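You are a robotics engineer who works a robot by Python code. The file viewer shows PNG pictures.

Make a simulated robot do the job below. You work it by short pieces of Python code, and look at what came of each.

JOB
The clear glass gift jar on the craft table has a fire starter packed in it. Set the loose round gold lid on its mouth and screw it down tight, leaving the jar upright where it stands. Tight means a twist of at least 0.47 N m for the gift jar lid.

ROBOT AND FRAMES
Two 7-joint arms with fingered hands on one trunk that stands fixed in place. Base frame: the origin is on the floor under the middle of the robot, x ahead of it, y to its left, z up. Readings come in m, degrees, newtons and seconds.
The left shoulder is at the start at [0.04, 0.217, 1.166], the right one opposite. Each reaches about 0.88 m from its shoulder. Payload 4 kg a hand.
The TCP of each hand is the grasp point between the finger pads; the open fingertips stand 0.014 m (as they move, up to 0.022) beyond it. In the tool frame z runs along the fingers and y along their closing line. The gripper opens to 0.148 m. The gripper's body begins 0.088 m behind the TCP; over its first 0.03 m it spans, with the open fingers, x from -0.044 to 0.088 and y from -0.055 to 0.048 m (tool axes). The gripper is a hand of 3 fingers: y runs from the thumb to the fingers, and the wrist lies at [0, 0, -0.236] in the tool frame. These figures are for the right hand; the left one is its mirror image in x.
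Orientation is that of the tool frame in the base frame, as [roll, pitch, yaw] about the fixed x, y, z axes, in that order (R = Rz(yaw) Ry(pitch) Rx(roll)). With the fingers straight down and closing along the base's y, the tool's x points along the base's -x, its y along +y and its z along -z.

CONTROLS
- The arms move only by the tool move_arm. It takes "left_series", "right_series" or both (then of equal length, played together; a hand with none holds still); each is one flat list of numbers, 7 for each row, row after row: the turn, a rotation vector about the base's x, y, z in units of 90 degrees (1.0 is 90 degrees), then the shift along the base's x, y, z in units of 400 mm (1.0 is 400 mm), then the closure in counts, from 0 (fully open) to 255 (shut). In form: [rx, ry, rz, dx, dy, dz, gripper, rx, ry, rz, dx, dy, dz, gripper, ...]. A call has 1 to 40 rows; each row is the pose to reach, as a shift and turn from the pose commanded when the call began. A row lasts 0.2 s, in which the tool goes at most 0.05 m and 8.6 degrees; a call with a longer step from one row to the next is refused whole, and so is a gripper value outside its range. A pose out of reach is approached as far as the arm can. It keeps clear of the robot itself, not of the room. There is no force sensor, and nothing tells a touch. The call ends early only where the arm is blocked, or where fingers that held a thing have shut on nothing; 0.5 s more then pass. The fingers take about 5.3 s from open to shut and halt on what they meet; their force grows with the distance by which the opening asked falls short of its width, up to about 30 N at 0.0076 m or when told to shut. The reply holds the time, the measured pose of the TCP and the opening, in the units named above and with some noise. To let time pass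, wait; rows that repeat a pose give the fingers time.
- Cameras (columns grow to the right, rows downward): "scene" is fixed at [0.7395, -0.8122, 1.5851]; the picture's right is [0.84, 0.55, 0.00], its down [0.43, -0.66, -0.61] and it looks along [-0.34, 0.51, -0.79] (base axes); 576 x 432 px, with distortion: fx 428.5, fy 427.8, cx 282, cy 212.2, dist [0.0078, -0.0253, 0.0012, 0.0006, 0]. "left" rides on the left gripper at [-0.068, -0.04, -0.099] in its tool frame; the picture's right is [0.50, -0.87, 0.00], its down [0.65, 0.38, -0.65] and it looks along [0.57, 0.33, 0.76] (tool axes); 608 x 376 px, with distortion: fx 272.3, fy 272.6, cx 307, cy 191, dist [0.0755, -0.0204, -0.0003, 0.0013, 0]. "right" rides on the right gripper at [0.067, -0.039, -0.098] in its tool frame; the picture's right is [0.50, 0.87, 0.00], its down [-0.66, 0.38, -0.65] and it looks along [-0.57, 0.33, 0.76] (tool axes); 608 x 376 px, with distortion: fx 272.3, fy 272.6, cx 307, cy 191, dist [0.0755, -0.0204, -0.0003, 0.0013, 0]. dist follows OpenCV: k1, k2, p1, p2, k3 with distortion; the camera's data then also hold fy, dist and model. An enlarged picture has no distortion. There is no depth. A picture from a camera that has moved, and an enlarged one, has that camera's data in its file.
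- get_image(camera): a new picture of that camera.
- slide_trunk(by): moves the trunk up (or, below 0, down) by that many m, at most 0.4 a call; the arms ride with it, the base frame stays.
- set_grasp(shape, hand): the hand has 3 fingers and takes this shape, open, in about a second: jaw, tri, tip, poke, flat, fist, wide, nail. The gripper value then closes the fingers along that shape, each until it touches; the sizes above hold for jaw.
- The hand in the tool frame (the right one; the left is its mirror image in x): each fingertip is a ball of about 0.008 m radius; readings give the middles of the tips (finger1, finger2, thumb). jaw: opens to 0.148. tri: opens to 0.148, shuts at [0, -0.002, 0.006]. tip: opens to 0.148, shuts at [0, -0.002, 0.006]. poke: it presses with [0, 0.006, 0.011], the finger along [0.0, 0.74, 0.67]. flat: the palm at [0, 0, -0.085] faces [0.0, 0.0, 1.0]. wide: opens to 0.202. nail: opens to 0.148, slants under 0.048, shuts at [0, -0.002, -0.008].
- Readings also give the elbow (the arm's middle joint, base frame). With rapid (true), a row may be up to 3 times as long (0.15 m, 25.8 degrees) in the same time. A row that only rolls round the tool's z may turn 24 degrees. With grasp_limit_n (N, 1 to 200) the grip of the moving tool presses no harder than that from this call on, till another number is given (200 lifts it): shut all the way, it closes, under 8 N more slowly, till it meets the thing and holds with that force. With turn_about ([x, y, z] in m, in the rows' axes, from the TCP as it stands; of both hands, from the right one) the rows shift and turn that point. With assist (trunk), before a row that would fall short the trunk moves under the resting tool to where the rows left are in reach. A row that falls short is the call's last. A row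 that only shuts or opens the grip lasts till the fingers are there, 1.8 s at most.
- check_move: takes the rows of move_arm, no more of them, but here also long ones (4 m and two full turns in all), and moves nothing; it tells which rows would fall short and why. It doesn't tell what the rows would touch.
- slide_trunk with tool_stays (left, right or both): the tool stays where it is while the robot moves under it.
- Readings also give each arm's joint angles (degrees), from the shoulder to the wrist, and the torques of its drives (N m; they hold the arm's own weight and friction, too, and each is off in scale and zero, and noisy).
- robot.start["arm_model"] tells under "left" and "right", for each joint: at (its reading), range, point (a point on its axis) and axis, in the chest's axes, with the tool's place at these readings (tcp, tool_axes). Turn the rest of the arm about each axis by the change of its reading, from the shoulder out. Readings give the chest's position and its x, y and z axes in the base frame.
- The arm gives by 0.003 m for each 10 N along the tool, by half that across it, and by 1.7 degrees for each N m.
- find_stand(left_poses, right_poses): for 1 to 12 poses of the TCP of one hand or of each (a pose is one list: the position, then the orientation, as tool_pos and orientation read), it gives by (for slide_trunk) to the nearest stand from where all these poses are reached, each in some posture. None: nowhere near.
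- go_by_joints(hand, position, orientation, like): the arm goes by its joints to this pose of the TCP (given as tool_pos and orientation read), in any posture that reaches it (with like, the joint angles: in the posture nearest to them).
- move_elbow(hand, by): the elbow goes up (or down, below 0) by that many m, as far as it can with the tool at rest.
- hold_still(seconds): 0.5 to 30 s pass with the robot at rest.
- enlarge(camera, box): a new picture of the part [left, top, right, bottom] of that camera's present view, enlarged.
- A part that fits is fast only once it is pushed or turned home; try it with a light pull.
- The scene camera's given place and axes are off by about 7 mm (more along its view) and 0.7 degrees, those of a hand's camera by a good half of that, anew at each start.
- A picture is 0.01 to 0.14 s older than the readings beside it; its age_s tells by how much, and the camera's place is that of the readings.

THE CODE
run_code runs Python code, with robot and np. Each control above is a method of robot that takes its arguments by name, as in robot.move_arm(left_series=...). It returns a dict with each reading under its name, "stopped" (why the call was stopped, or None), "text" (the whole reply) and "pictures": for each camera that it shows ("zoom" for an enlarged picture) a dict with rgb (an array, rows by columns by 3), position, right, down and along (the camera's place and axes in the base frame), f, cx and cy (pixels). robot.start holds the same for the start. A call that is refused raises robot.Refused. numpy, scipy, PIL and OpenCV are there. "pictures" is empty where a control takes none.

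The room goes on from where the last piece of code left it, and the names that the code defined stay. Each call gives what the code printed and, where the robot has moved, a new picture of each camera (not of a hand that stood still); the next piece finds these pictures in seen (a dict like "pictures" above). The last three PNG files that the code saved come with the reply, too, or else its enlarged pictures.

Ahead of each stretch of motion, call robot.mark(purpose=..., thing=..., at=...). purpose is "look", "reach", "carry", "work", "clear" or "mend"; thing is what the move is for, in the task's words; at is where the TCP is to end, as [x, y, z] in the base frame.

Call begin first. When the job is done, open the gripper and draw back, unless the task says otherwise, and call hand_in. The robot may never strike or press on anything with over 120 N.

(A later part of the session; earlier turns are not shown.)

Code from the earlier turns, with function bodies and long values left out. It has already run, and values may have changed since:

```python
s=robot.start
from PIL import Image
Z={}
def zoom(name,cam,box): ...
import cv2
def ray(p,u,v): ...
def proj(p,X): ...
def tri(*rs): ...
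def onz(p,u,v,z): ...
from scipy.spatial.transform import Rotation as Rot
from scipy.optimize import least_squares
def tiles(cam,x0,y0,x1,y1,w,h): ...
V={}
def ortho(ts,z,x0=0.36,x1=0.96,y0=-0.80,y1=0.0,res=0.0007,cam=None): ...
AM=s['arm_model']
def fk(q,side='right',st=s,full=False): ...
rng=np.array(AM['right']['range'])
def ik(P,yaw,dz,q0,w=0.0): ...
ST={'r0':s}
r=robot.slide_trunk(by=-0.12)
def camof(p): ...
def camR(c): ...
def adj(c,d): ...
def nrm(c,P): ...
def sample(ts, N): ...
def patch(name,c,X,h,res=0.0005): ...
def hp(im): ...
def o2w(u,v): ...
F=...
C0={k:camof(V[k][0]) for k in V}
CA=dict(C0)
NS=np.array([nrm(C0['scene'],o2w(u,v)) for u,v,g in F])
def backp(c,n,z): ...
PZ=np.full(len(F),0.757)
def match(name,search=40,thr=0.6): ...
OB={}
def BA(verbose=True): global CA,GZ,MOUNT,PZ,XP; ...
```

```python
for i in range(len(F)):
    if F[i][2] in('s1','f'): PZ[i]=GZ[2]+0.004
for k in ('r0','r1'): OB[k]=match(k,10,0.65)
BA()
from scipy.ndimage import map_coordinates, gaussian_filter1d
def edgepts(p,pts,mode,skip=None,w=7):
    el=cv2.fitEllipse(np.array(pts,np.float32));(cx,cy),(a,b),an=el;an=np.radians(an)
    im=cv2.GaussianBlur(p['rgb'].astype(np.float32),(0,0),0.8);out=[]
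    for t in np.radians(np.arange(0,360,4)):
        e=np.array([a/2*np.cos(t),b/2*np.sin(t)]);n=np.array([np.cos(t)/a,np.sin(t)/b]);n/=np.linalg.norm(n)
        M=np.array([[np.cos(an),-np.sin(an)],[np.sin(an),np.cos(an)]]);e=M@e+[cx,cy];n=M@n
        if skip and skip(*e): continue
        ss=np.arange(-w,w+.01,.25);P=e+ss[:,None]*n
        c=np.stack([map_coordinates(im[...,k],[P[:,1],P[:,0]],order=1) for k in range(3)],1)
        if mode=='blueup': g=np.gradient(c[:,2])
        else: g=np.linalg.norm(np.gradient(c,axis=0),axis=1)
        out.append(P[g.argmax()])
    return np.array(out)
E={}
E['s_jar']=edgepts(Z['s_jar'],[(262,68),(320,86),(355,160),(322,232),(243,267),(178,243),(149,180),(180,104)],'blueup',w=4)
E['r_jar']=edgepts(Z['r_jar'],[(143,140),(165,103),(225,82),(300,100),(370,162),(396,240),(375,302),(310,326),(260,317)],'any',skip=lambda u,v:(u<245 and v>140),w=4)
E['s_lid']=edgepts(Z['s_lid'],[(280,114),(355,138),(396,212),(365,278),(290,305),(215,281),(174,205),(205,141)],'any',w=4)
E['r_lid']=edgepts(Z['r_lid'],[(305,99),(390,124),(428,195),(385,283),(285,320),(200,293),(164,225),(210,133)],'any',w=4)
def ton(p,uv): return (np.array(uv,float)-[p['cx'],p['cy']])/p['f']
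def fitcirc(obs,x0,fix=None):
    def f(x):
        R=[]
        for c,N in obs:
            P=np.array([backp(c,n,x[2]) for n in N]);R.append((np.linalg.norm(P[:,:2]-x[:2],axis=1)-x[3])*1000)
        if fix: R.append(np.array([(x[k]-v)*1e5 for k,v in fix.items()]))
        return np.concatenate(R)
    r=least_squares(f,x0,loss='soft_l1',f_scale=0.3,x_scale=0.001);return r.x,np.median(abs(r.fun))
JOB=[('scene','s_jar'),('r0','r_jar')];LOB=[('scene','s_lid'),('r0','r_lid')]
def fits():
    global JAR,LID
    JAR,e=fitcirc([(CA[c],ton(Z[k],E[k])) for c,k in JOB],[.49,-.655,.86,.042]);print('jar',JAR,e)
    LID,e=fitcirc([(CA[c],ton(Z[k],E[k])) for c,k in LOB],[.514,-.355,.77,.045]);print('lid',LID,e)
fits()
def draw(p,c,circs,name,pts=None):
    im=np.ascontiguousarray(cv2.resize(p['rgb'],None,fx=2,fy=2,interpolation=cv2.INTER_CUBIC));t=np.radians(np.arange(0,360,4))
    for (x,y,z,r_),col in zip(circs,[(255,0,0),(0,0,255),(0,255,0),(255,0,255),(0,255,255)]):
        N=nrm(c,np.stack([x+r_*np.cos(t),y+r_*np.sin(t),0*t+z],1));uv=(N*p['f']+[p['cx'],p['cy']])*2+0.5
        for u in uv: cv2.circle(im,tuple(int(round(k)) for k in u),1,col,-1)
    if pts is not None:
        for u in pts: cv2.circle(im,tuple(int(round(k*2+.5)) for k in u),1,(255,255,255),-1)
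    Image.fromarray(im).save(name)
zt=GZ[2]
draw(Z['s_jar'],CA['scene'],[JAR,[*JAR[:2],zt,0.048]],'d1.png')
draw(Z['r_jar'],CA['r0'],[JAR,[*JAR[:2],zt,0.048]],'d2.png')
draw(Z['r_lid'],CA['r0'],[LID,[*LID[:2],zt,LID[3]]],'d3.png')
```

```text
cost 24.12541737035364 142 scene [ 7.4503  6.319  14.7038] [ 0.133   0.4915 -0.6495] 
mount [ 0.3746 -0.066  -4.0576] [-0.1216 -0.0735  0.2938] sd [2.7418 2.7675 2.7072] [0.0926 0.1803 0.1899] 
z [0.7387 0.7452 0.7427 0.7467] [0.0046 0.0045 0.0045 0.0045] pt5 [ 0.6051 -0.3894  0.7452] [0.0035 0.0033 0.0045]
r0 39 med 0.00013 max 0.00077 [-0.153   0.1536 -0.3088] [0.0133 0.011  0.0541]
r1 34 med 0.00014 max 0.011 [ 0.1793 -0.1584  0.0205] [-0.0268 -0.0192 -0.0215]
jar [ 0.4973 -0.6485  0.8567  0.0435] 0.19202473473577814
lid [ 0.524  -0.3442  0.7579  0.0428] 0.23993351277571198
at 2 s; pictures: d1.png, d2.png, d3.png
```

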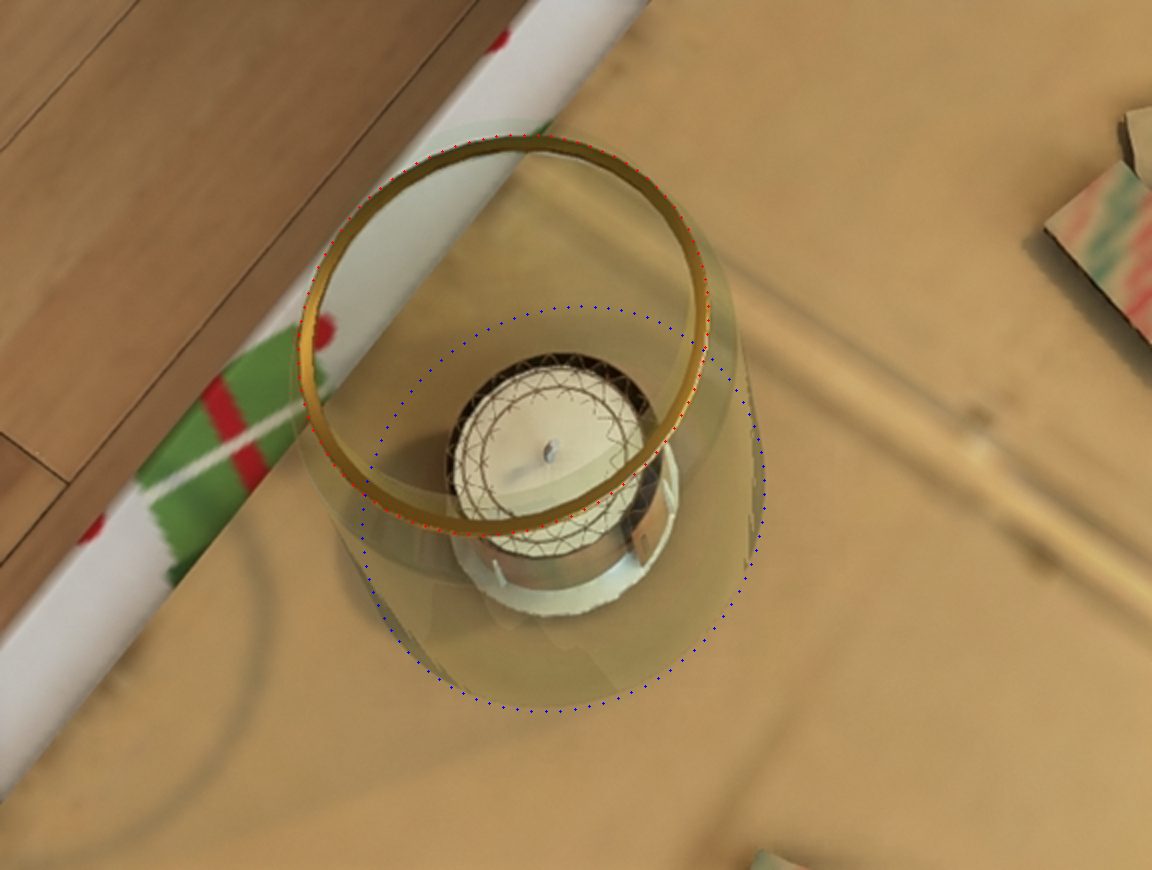

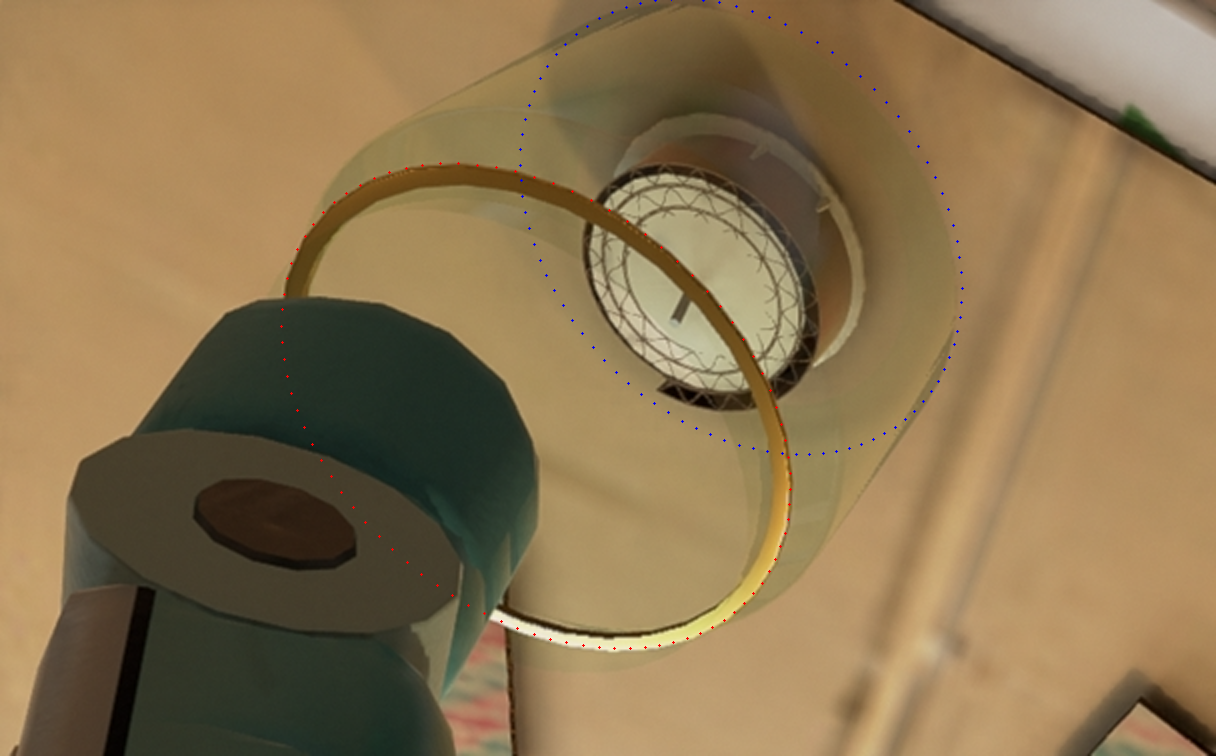

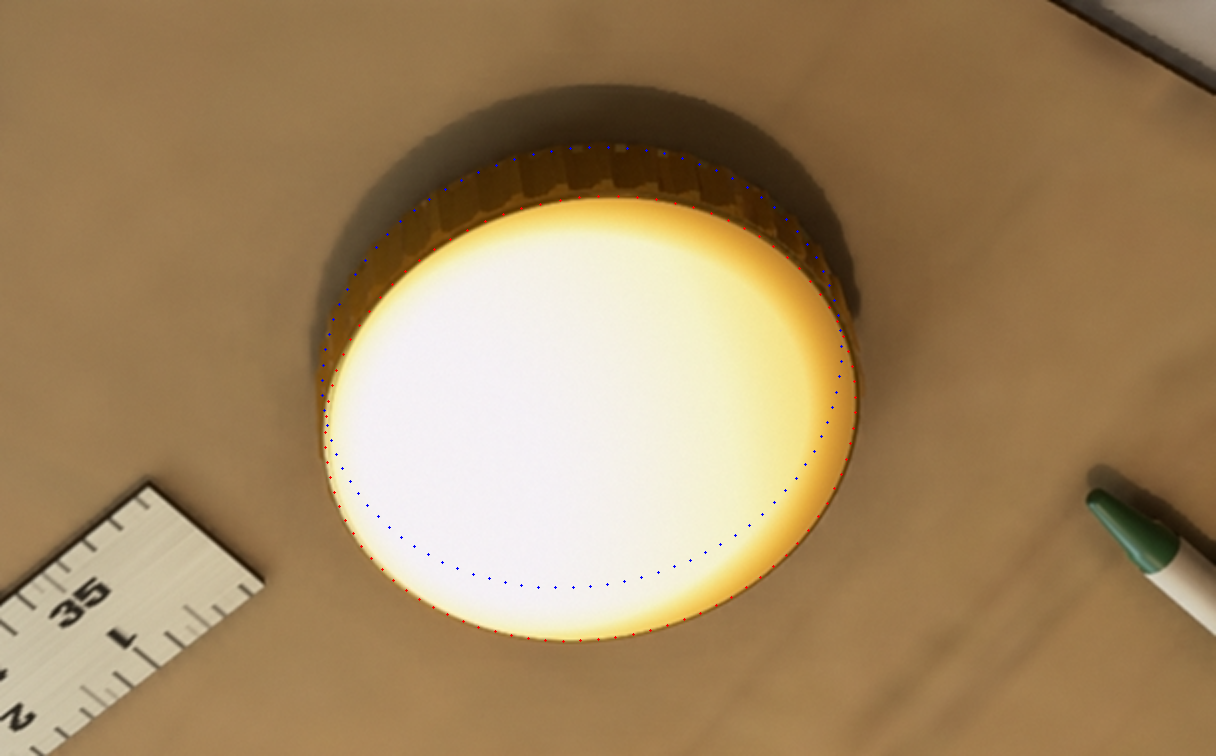

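```python
CMD=dict(p=np.array([0.364,-0.5098,0.9893]),yaw=179.9,g=0.0)
def rows(P,Y,G):
    out=[]
    for p,y,g in zip(P,Y,G): out+=[0,0,(y-CMD['yaw'])/90,*((np.array(p)-CMD['p'])/0.4),float(g)]
    return [float(v) for v in out]
def show(r):
    print('t',r['clock'],'stopped',r['stopped'])
    for k in ('right_tool_pos','right_orientation','right_grip_width','right_fingertips','right_joint angles','right_joint torques','chest position'): print(' ',k,r[k])
    extra=[l for l in r['text'].split('\n') if not l.startswith(('left_','right_','clock','chest','trunk'))]
    if extra: print(extra)
LOG=[]
def go(P,Y,G,quiet=False,**kw):
    r=robot.move_arm(right_series=rows(P,Y,G),**kw)
    CMD.update(p=np.array(P[-1],float),yaw=float(Y[-1]),g=float(G[-1]));LOG.append((dict(CMD),r))
    if not quiet: print('cmd',CMD);show(r)
    return r
def ease(n,a=0.25):
    v=np.minimum(1,np.minimum(np.arange(n)+0.5,n-0.5-np.arange(n))/(a*n));return np.cumsum(v)/v.sum()
n=18;u=ease(n)
tgt=np.array([0.522,-0.346,0.835]);ctl=np.array([0.515,-0.353,0.95])
P=[(1-t)**2*CMD['p']+2*t*(1-t)*ctl+t*t*tgt for t in u];Y=CMD['yaw']+110.1*u;G=60*u
c=robot.check_move(right_series=rows(P,Y,G));print(c['text'])
if 'every row is in reach' in c['text']:
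    robot.mark(purpose='reach',thing='gold lid',at=[0.522,-0.346,0.77])
    r=go(P,Y,G);ST['r2']=r
    V['r2']=tiles('right',0,0,608,376,300,186)
    print({a:b for a,b in V['r2'][0].items() if a!='rgb'})
    Image.fromarray(ortho(V['r2'],0.745)).save('ob.png')
```

```text
every row is in reach
right fingertips at the last pose, as now bent (base frame): [[0.507, -0.426, 0.832], [0.458, -0.292, 0.832], [0.598, -0.317, 0.832]]
cmd {'p': array([ 0.522, -0.346,  0.835]), 'yaw': 290.0, 'g': 60.000000000000014}
t 7.2 stopped None
  right_tool_pos [0.5217, -0.3455, 0.8374]
  right_orientation [179.8, 0.4, -69.9]
  right_grip_width 0.1141
  right_fingertips [[0.0563, 0.0334, 0.0055], [-0.0561, 0.033, 0.0056], [0.0004, -0.0655, 0.0064]]
  right_joint angles [-53.4, 139.1, 32.4, 91.6, -79.9, 72.0, -11.4]
  right_joint torques [11.73, 5.9, 4.88, -2.67, -0.12, -0.2, 0.01]
  chest position [0.0052, -0.0015, 1.0456]
["right joints allow a turn about the tool's z of: [180.0, -160.0]"]
{'position': array([ 0.5808, -0.3958,  0.9345]), 'right': array([-0.6418, -0.7668,  0.0021]), 'down': array([-0.5762,  0.4841,  0.6585]), 'along': array([-0.506 ,  0.4214, -0.7525]), 'f': 569.9, 'cx': 615.5, 'cy': 387.2, 'age_s': 0.038}
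at 7 s; pictures: scene, right, ob.png
```

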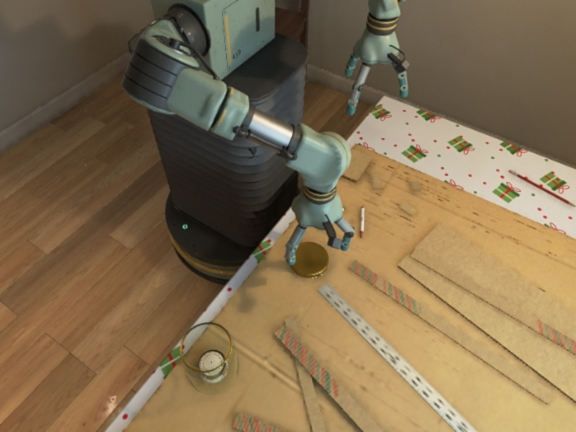

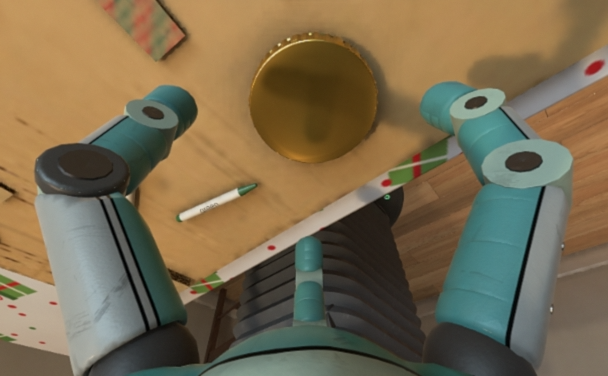

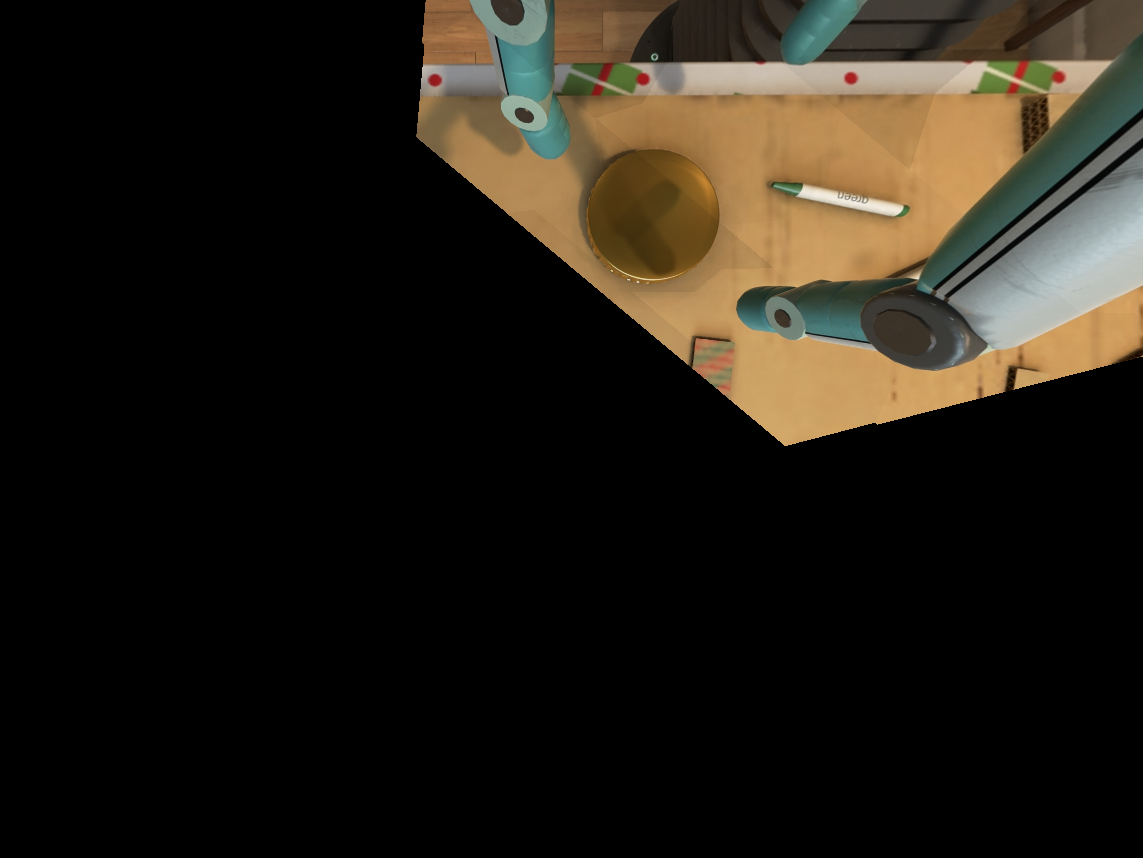

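```python
C0['r2']=camof(V['r2'][0]);CA['r2']=adj(C0['r2'],MOUNT)
OB['r2']=match('r2',24,0.8);print([(o[0],round(float(o[2]),2),o[3].round(0).tolist()) for o in OB['r2']])
OB['r1']=match('r1',4,0.7)
BA();OB['r2']=match('r2',4,0.7);BA();fits()
p=zoom('r2_lid','right',[194,20,434,170])
def circedge(p,c,C,w=0.0015,mode='any',skip=None):
    im=cv2.GaussianBlur(p['rgb'].astype(np.float32),(0,0),0.8);out=[];H,W=im.shape[:2]
    for t in np.radians(np.arange(0,360,4)):
        if skip and skip(np.degrees(t)): continue
        rr=C[3]+np.linspace(-w,w,61)
        uv=nrm(c,np.stack([C[0]+rr*np.cos(t),C[1]+rr*np.sin(t),0*rr+C[2]],1))*p['f']+[p['cx'],p['cy']]
        if uv.min()<1 or uv[:,0].max()>W-2 or uv[:,1].max()>H-2: continue
        cc=np.stack([map_coordinates(im[...,k],[uv[:,1],uv[:,0]],order=1) for k in range(3)],1)
        g=np.gradient(cc[:,2]) if mode=='blueup' else np.linalg.norm(np.gradient(cc,axis=0),axis=1)
        out.append(uv[gaussian_filter1d(g,2).argmax()])
    return np.array(out)
E['r2_lid']=circedge(p,CA['r2'],LID)
print(fitcirc([(CA['r2'],ton(p,E['r2_lid']))],LID,fix={2:LID[2]}))
draw(p,CA['r2'],[LID,[*LID[:2],GZ[2],LID[3]]],'d1.png')
zoom('s_hand','scene',[260,190,380,290])
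```

```text
[(1, 0.99, [-20.0, -6.0]), (2, 0.99, [-20.0, -6.0]), (3, 0.99, [-19.0, -3.0]), (4, 0.99, [-18.0, -0.0]), (34, 0.97, [-19.0, -4.0])]
cost 14.070349435312654 156 scene [ 2.7003  5.5409 18.4665] [ 0.0993  0.4632 -0.7469] 
mount [-1.5063 -2.1462 -6.2026] [-0.1474 -0.0004  0.1861] sd [1.1018 2.0297 2.1526] [0.0811 0.1675 0.1764] 
z [0.7425 0.7491 0.7465 0.7505] [0.0032 0.0032 0.0032 0.0032] pt5 [ 0.6007 -0.3932  0.7491] [0.0012 0.0011 0.0032]
r0 39 med 0.00013 max 0.00081 [-0.1543 -0.1408 -0.1259] [0.0212 0.0108 0.0776]
r1 36 med 0.00014 max 0.00082 [ 0.2159  0.1938 -0.351 ] [-0.026  -0.0256 -0.006 ]
r2 5 med 0.0002 max 0.00031 [-0.1684 -0.2058  0.0359] [-0.0116  0.0147 -0.0508]
cost 14.48495212834393 158 scene [ 2.3993  5.5053 18.5108] [ 0.0972  0.4766 -0.7539] 
mount [-1.5926 -2.2158 -6.2597] [-0.1551  0.0105  0.1815] sd [1.0711 2.0089 2.1382] [0.0803 0.1653 0.1761] 
z [0.7425 0.7492 0.7466 0.7506] [0.0032 0.0032 0.0032 0.0032] pt5 [ 0.6006 -0.3932  0.7492] [0.0012 0.0011 0.0032]
r0 39 med 0.00014 max 0.0008 [-0.1617 -0.1503 -0.1278] [0.0226 0.0067 0.0831]
r1 36 med 0.00015 max 0.00084 [ 0.2249  0.2007 -0.348 ] [-0.0244 -0.0305 -0.0016]
r2 6 med 0.00017 max 0.00039 [-0.1761 -0.208   0.0308] [-0.0155  0.025  -0.0614]
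jar [ 0.4941 -0.6504  0.8598  0.0431] 0.20523761459469853
lid [ 0.5201 -0.3485  0.7617  0.0424] 0.23282307945178202
r2_lid (378, 608, 3) {'position': array([ 0.5808, -0.3958,  0.9345]), 'right': array([-0.6418, -0.7668,  0.0021]), 'down': array([-0.5762,  0.4841,  0.6585]), 'along': array([-0.506 ,  0.4214, -0.7525]), 'f': 699.6, 'cx': 287.0, 'cy': 429.1, 'age_s': 0.038}
(array([ 0.5199, -0.3487,  0.7617,  0.0427]), np.float64(0.20955013489264152))
s_hand (435, 576, 3) {'position': array([ 0.7395, -0.8122,  1.5851]), 'right': array([0.8358, 0.5491, 0.    ]), 'down': array([ 0.434 , -0.6606, -0.6125]), 'along': array([-0.3363,  0.5119, -0.7904]), 'f': 1862.4, 'cx': 123.0, 'cy': 96.8, 'age_s': 0.046}
at 7 s; pictures: r2_lid.png, d1.png, s_hand.png
```

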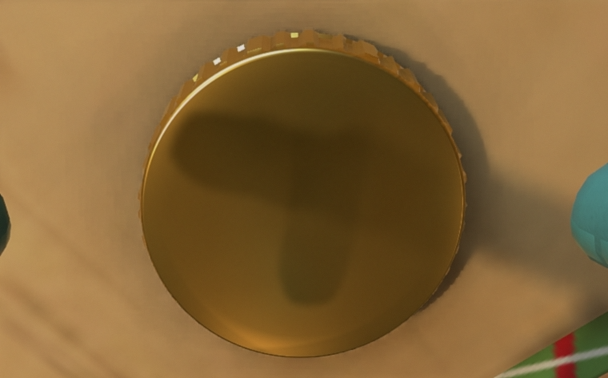

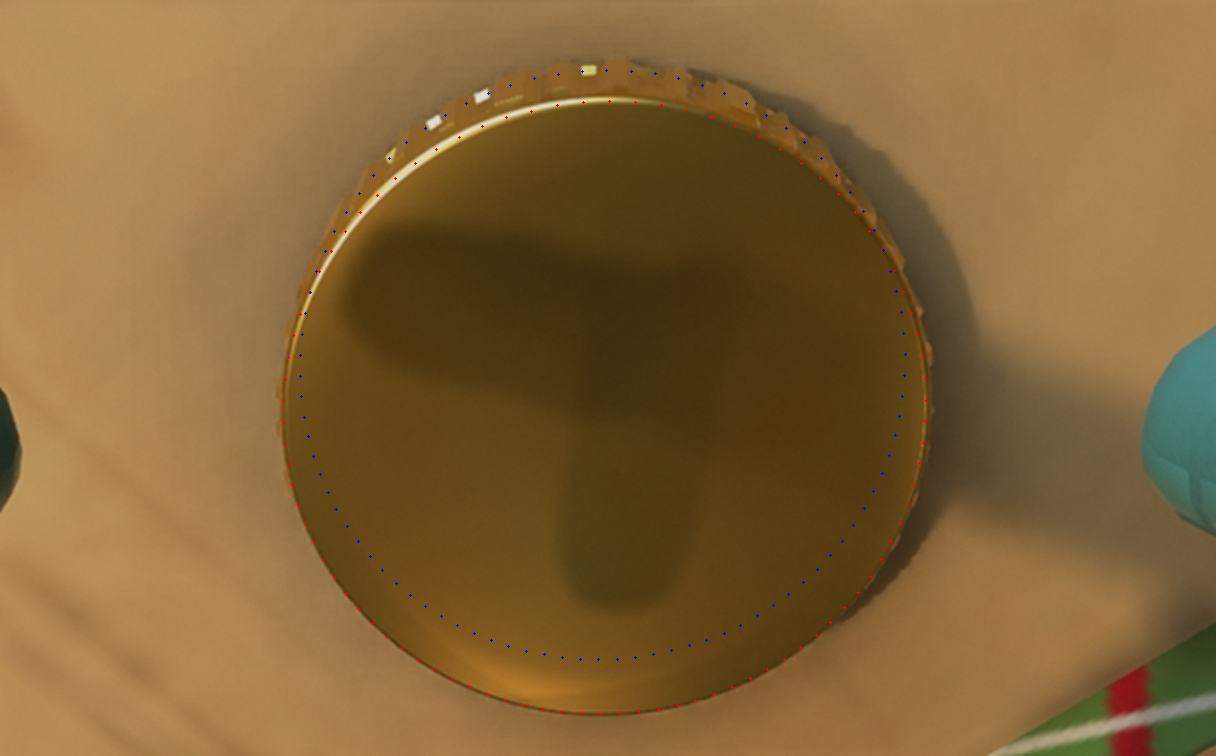

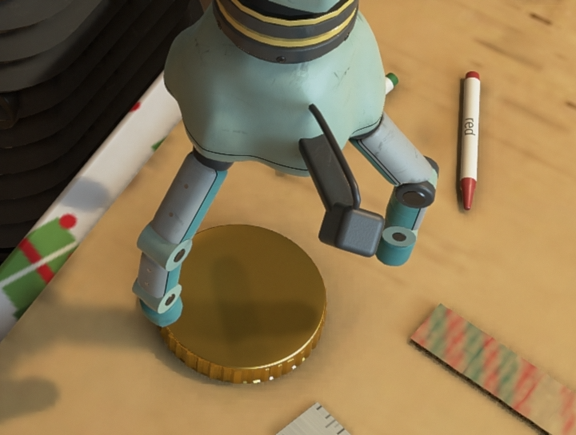

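```python
def toolR(r): return Rot.from_euler('xyz',r['right_orientation'],degrees=True).as_matrix()
def tips(r): return np.array(r['right_tool_pos'])+np.array(r['right_fingertips'])@toolR(r).T
def drawtips(p,c,r,scale=2):
    im=np.ascontiguousarray(cv2.resize(p['rgb'],None,fx=scale,fy=scale,interpolation=cv2.INTER_CUBIC))
    for T in tips(r):
        d=T-c['position'];d/=np.linalg.norm(d);a=np.cross(d,[0,0,1]);a/=np.linalg.norm(a);b=np.cross(d,a)
        t=np.radians(np.arange(0,360,10));P=np.vstack([T+0.008*(np.outer(np.cos(t),a)+np.outer(np.sin(t),b)),T])
        for u in (nrm(c,P)*p['f']+[p['cx'],p['cy']])*scale+(scale-1)/2: cv2.circle(im,tuple(int(round(k)) for k in u),1,(255,0,0),-1)
    return im
p=zoom('s_hand2','scene',[272,205,368,277]);Image.fromarray(drawtips(p,CA['scene'],ST['r2'])).save('d1.png')
p=zoom('r2_f','right',[90,40,520,306]);Image.fromarray(drawtips(p,CA['r2'],ST['r2'])).save('d2.png')
ims=[]
for T in tips(s):
    n_=nrm(CA['scene'],T)
    p=max(V['scene'],key=lambda p:min(n_[0]*p['f']+p['cx'],575-n_[0]*p['f']-p['cx'],n_[1]*p['f']+p['cy'],434-n_[1]*p['f']-p['cy']))
    ims.append(drawtips(p,CA['scene'],s,1))
Image.fromarray(np.hstack(ims)).save('d3.png')
for k in ST:
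    r=ST[k];print(k,toolR(r).T@(C0[k]['position']-r['right_tool_pos']),(toolR(r).T@camR(C0[k])).T.ravel(), fk(r['right_joint angles'],st=r)[0]-r['right_tool_pos'])
```

```text
s_hand2 (435, 576, 3) {'position': array([ 0.7395, -0.8122,  1.5851]), 'right': array([0.8358, 0.5491, 0.    ]), 'down': array([ 0.434 , -0.6606, -0.6125]), 'along': array([-0.3363,  0.5119, -0.7904]), 'f': 2573.2, 'cx': 59.9, 'cy': 44.5, 'age_s': 0.046}
r2_f (378, 608, 3) {'position': array([ 0.5808, -0.3958,  0.9345]), 'right': array([-0.6418, -0.7668,  0.0021]), 'down': array([-0.5762,  0.4841,  0.6585]), 'along': array([-0.506 ,  0.4214, -0.7525]), 'f': 393.6, 'cx': 307.3, 'cy': 213.4, 'age_s': 0.038}
r0 [ 0.0685 -0.0379 -0.0991] [ 0.5011  0.8654  0.0006 -0.6541  0.3792 -0.6545 -0.5666  0.3275  0.7561] [-0.0053  0.0017  0.0033]
r1 [ 0.067  -0.0375 -0.0993] [ 0.5005  0.8657 -0.0018 -0.6559  0.3778 -0.6535 -0.5651  0.3283  0.7569] [-0.0025  0.0015  0.0036]
r2 [ 0.0669 -0.0379 -0.0977] [ 0.4995  0.8663 -0.0026 -0.6572  0.377  -0.6526 -0.5644  0.3277  0.7577] [-0.0037  0.0013  0.003 ]
at 7 s; pictures: r2_f.png, d2.png, d3.png
```

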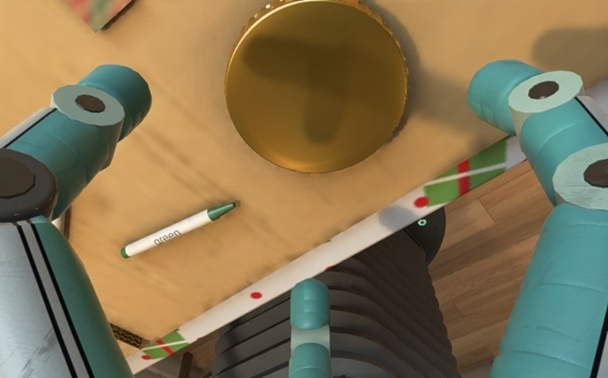

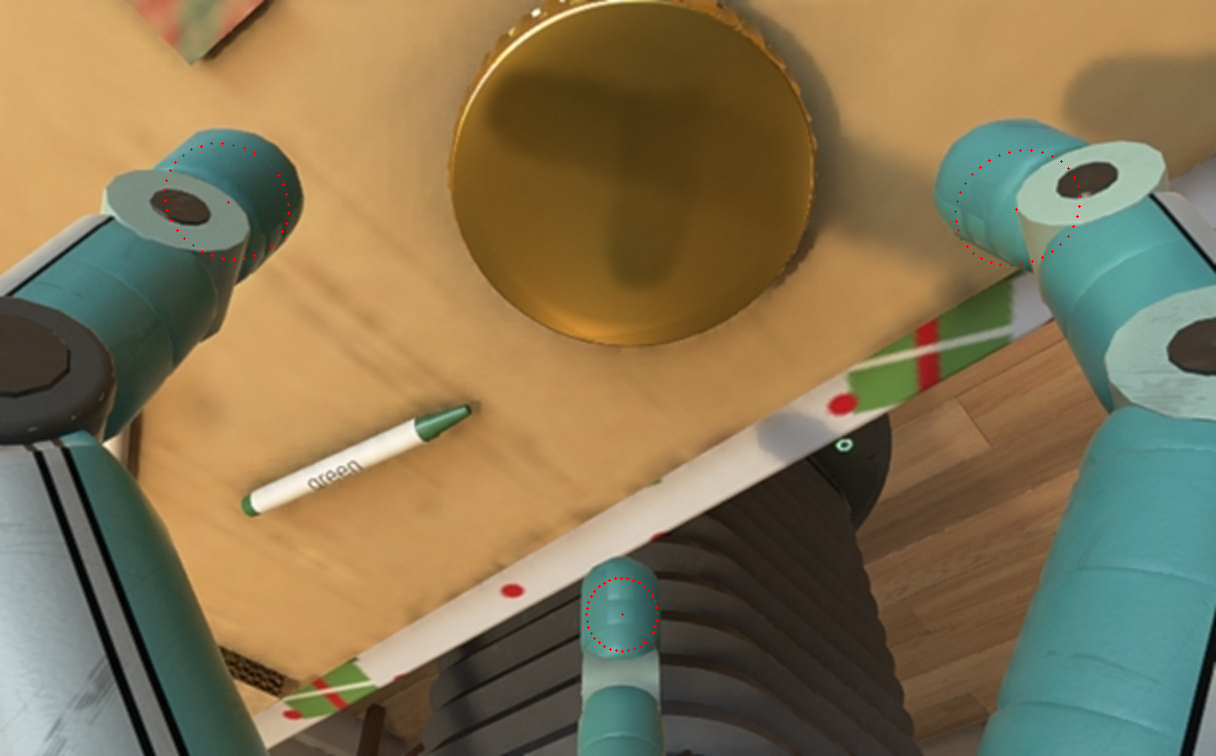

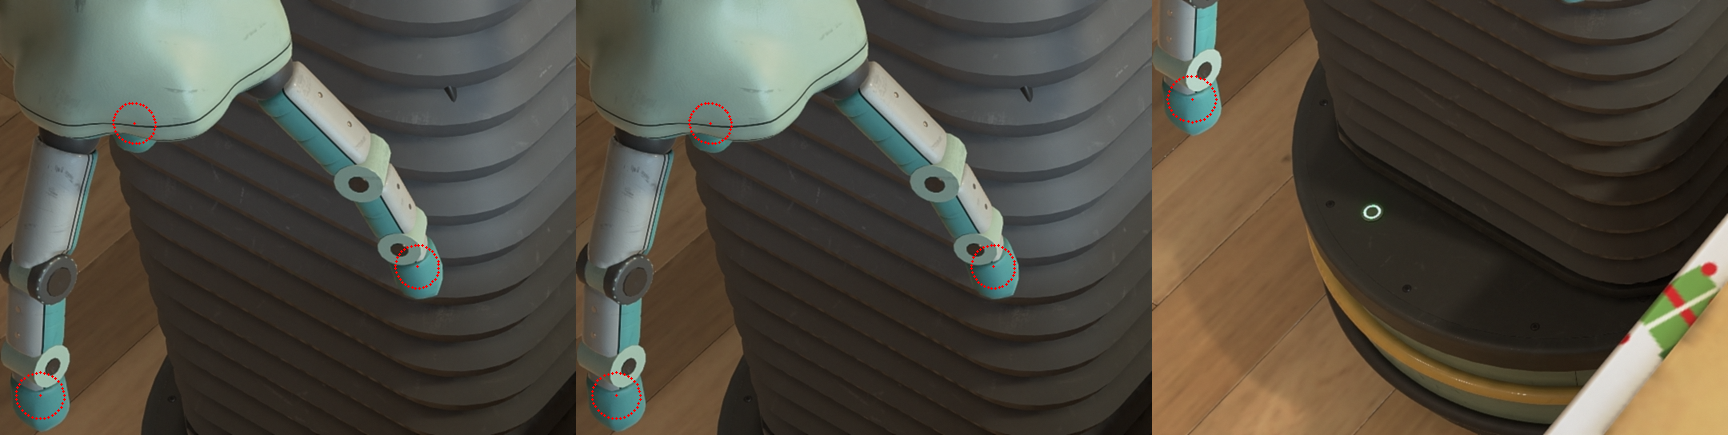

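```python
def up(c,dz): 
    d=dict(c);d['position']=c['position']+[0,0,dz];return d
Image.fromarray(drawtips(Z['s_hand2'],up(CA['scene'],0.004),ST['r2'])).save('d1.png')
Image.fromarray(drawtips(Z['r2_f'],up(CA['r2'],0.004),ST['r2'])).save('d2.png')
```

```text
at 7 s; pictures: d1.png, d2.png
```

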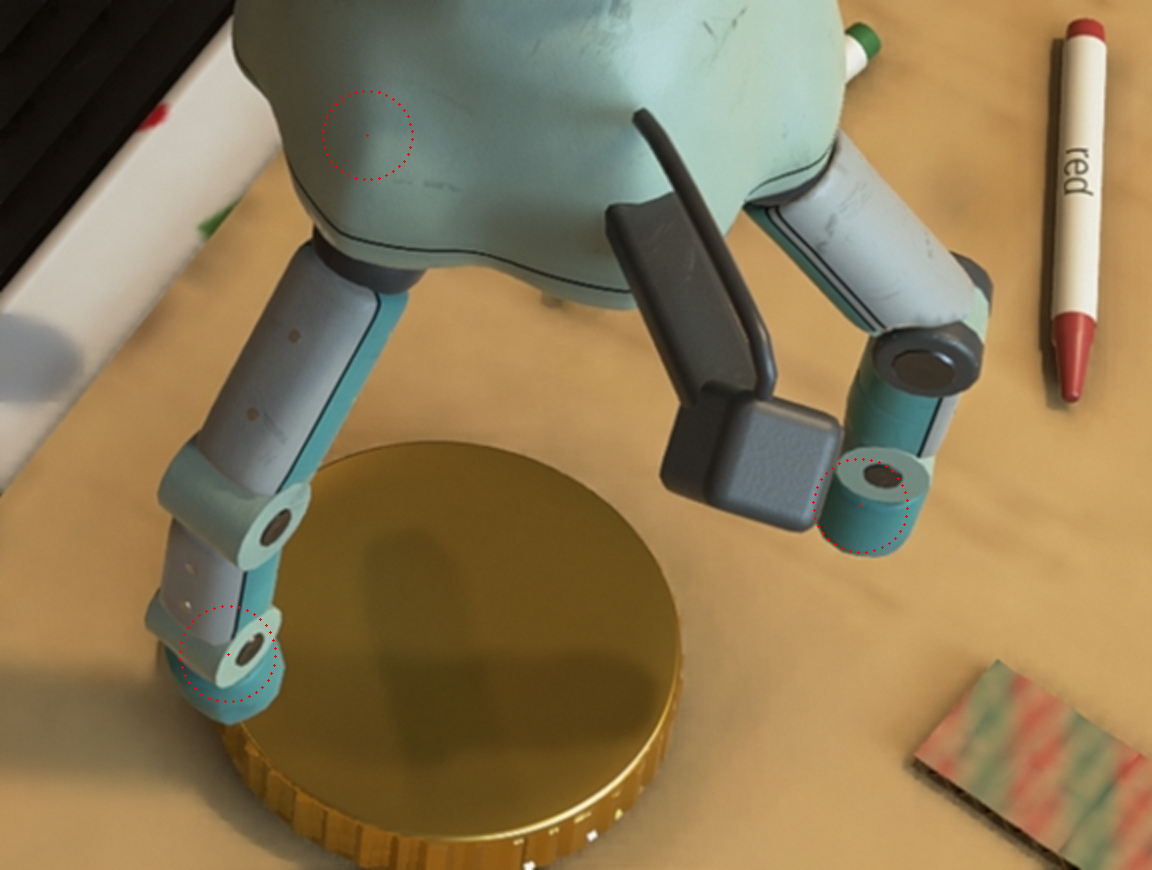

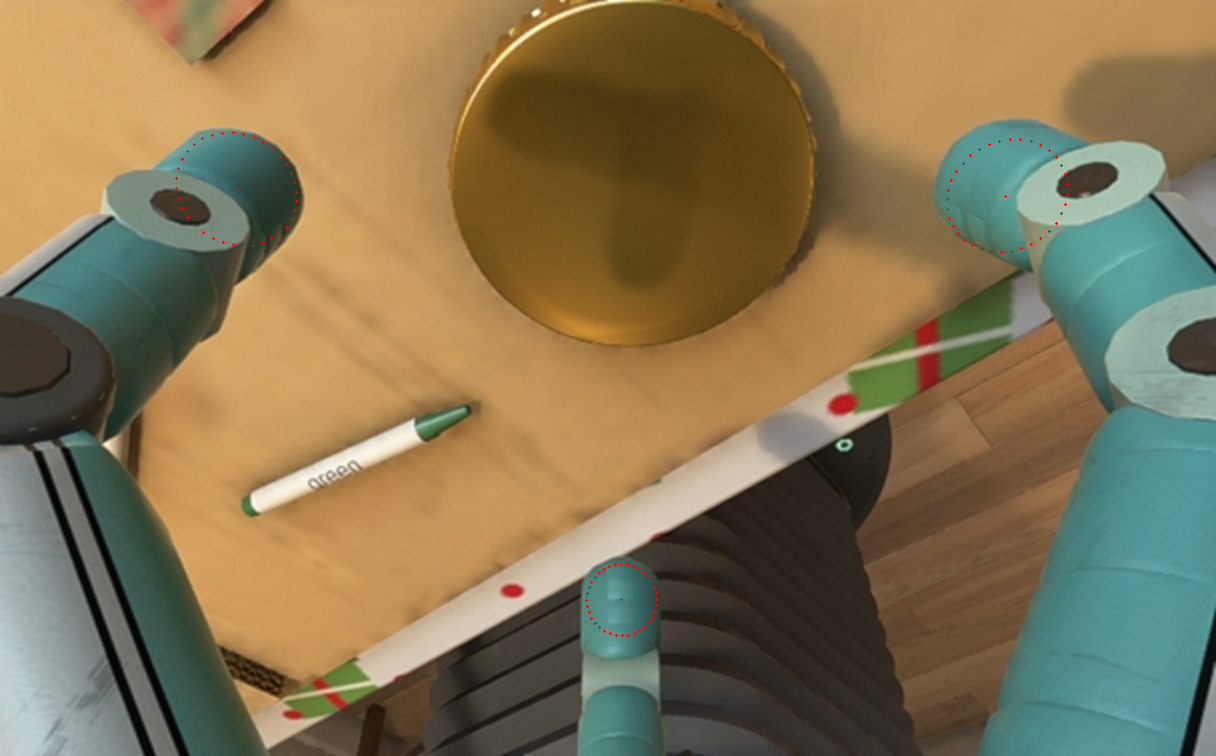

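```python
robot.mark(purpose='reach',thing='gold lid',at=[0.520,-0.3486,0.767])
n=7;u=ease(n,0.35);tgt=np.array([0.5202,-0.349,0.7655]);p0=CMD['p'].copy()
P=[p0+(tgt-p0)*np.array([min(1,t*1.6),min(1,t*1.6),t]) for t in u]
r=go(P,[CMD['yaw']]*n,60+18*u);ST['r3']=r
V['r3']=tiles('right',0,0,608,376,300,186);C0['r3']=camof(V['r3'][0]);CA['r3']=adj(C0['r3'],MOUNT)
p=zoom('r3_lid','right',[90,40,520,306]);draw(p,CA['r3'],[LID,[*LID[:2],GZ[2],LID[3]]],'d1.png')
p=zoom('s_hand3','scene',[262,215,358,287]);Image.fromarray(drawtips(p,up(CA['scene'],0.004),r)).save('d2.png')
```

```text
cmd {'p': array([ 0.5202, -0.349 ,  0.7655]), 'yaw': 290.0, 'g': 78.0}
t 9.1 stopped None
  right_tool_pos [0.5187, -0.3477, 0.7705]
  right_orientation [179.7, 0.3, -69.9]
  right_grip_width 0.1026
  right_fingertips [[0.0526, 0.0299, 0.0065], [-0.0513, 0.0296, 0.0055], [0.0003, -0.059, 0.0061]]
  right_joint angles [-61.6, 138.5, 32.8, 91.9, -82.9, 63.9, -5.9]
  right_joint torques [10.53, 5.29, 4.04, -1.81, 0.0, -0.25, -0.02]
  chest position [0.005, -0.0013, 1.0454]
["right joints allow a turn about the tool's z of: [180.0, -160.0]"]
r3_lid (378, 608, 3) {'position': array([ 0.579 , -0.3974,  0.867 ]), 'right': array([-0.6409, -0.7676,  0.0026]), 'down': array([-0.5777,  0.4845,  0.6569]), 'along': array([-0.5054,  0.4195, -0.754 ]), 'f': 393.6, 'cx': 307.3, 'cy': 213.4, 'age_s': 0.042}
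s_hand3 (435, 576, 3) {'position': array([ 0.7395, -0.8122,  1.5851]), 'right': array([0.8358, 0.5491, 0.    ]), 'down': array([ 0.434 , -0.6606, -0.6125]), 'along': array([-0.3363,  0.5119, -0.7904]), 'f': 2573.2, 'cx': 119.8, 'cy': -15.7, 'age_s': 0.017}
at 9 s; pictures: scene, right, d1.png, s_hand3.png, d2.png
```

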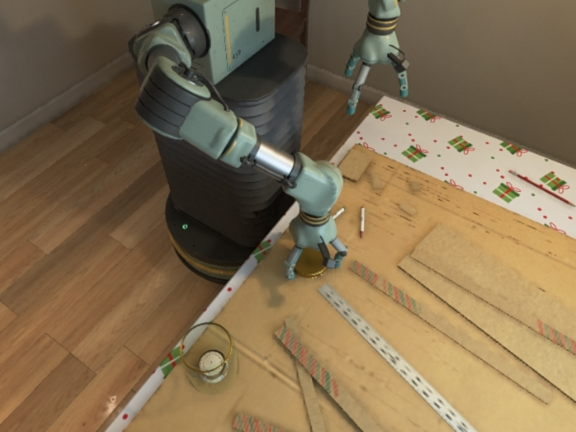

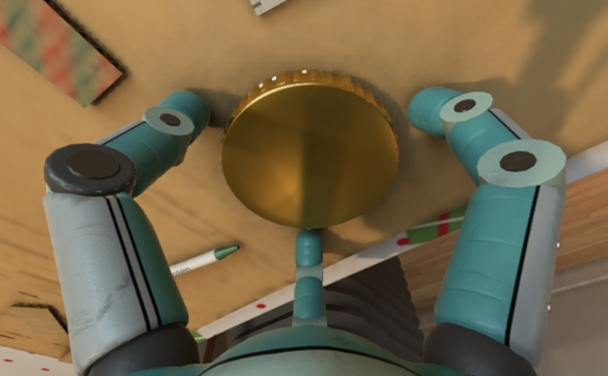

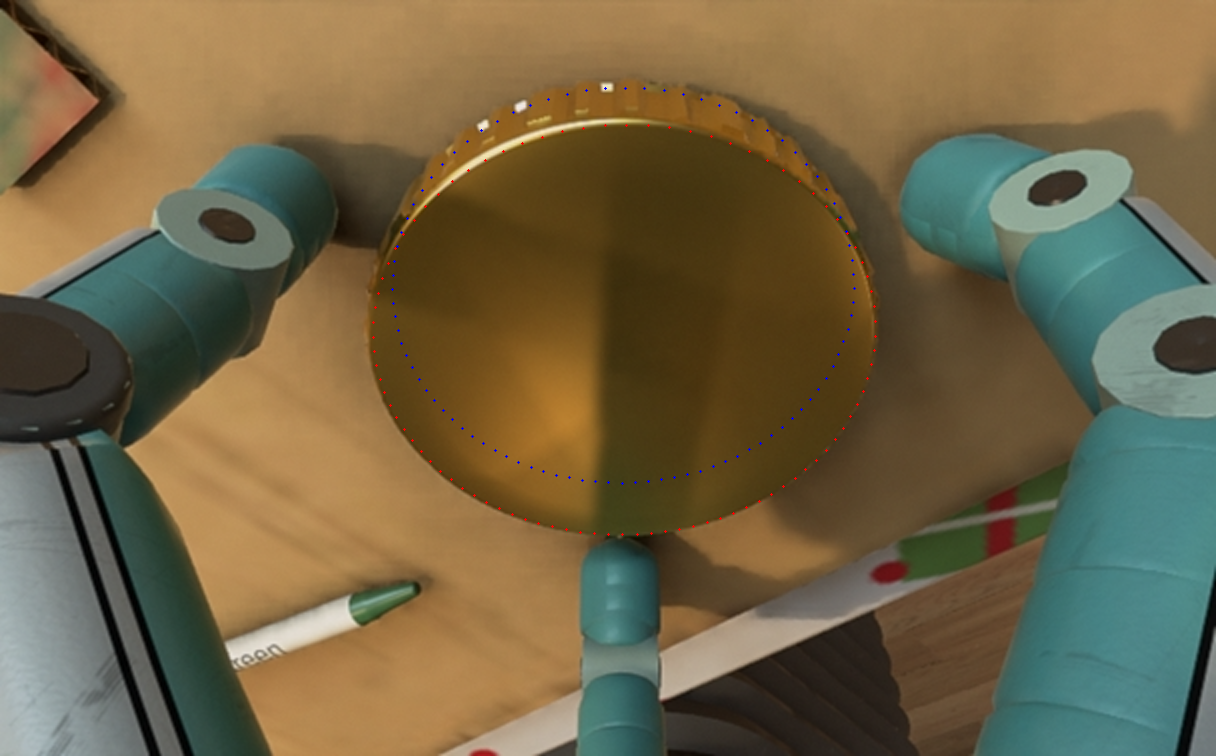

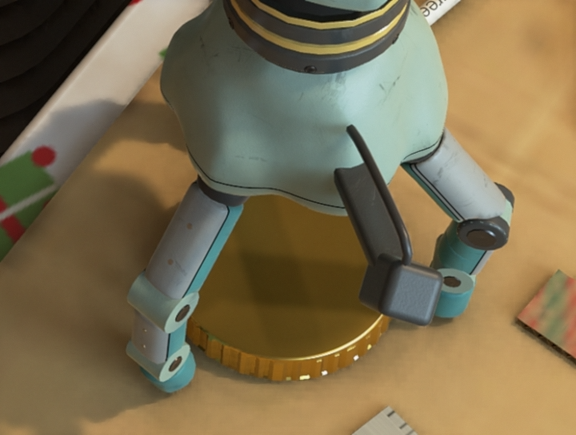

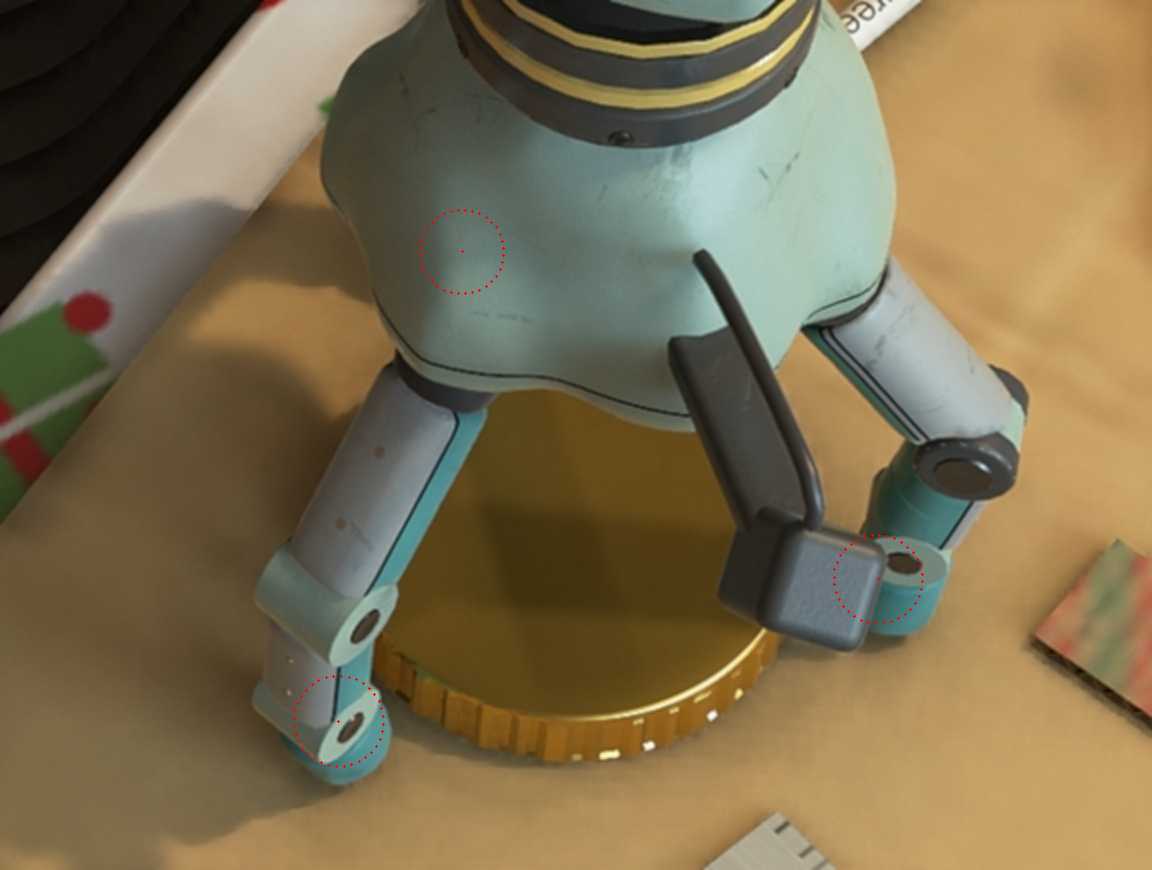

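```python
robot.mark(purpose='reach',thing='gold lid',at=[0.520,-0.3486,0.769])
tgt=np.array([0.5205,-0.349,0.767])
r=go([tgt,tgt],[CMD['yaw']]*2,[88,255]);ST['r4']=r
V['r4']=tiles('right',0,0,608,376,300,186);C0['r4']=camof(V['r4'][0]);CA['r4']=adj(C0['r4'],MOUNT)
p=zoom('r4_lid','right',[90,40,520,306]);draw(p,CA['r4'],[LID,[*LID[:2],GZ[2],LID[3]]],'d1.png')
p=zoom('s_hand4','scene',[262,215,358,287])
```

```text
cmd {'p': array([ 0.5205, -0.349 ,  0.767 ]), 'yaw': 290.0, 'g': 255.0}
t 10.2 stopped None
  right_tool_pos [0.5201, -0.3467, 0.7692]
  right_orientation [179.8, 0.4, -69.9]
  right_grip_width 0.0782
  right_fingertips [[0.0419, 0.025, 0.0053], [-0.0395, 0.0227, 0.0049], [0.0, -0.0472, 0.005]]
  right_joint angles [-61.6, 138.5, 32.9, 91.8, -82.7, 64.0, -6.1]
  right_joint torques [11.48, 4.73, 4.79, -2.47, -0.03, -0.09, -0.04]
  chest position [0.0053, -0.0015, 1.0453]
["right joints allow a turn about the tool's z of: [180.0, -160.0]"]
r4_lid (378, 608, 3) {'position': array([ 0.5783, -0.397 ,  0.8677]), 'right': array([-0.6404, -0.768 ,  0.0006]), 'down': array([-0.5772,  0.4818,  0.6593]), 'along': array([-0.5066,  0.4219, -0.7519]), 'f': 393.6, 'cx': 307.3, 'cy': 213.4, 'age_s': 0.024}
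s_hand4 (435, 576, 3) {'position': array([ 0.7395, -0.8122,  1.5851]), 'right': array([0.8358, 0.5491, 0.    ]), 'down': array([ 0.434 , -0.6606, -0.6125]), 'along': array([-0.3363,  0.5119, -0.7904]), 'f': 2573.2, 'cx': 119.8, 'cy': -15.7, 'age_s': 0.032}
at 10 s; pictures: scene, right, r4_lid.png, d1.png, s_hand4.png
```

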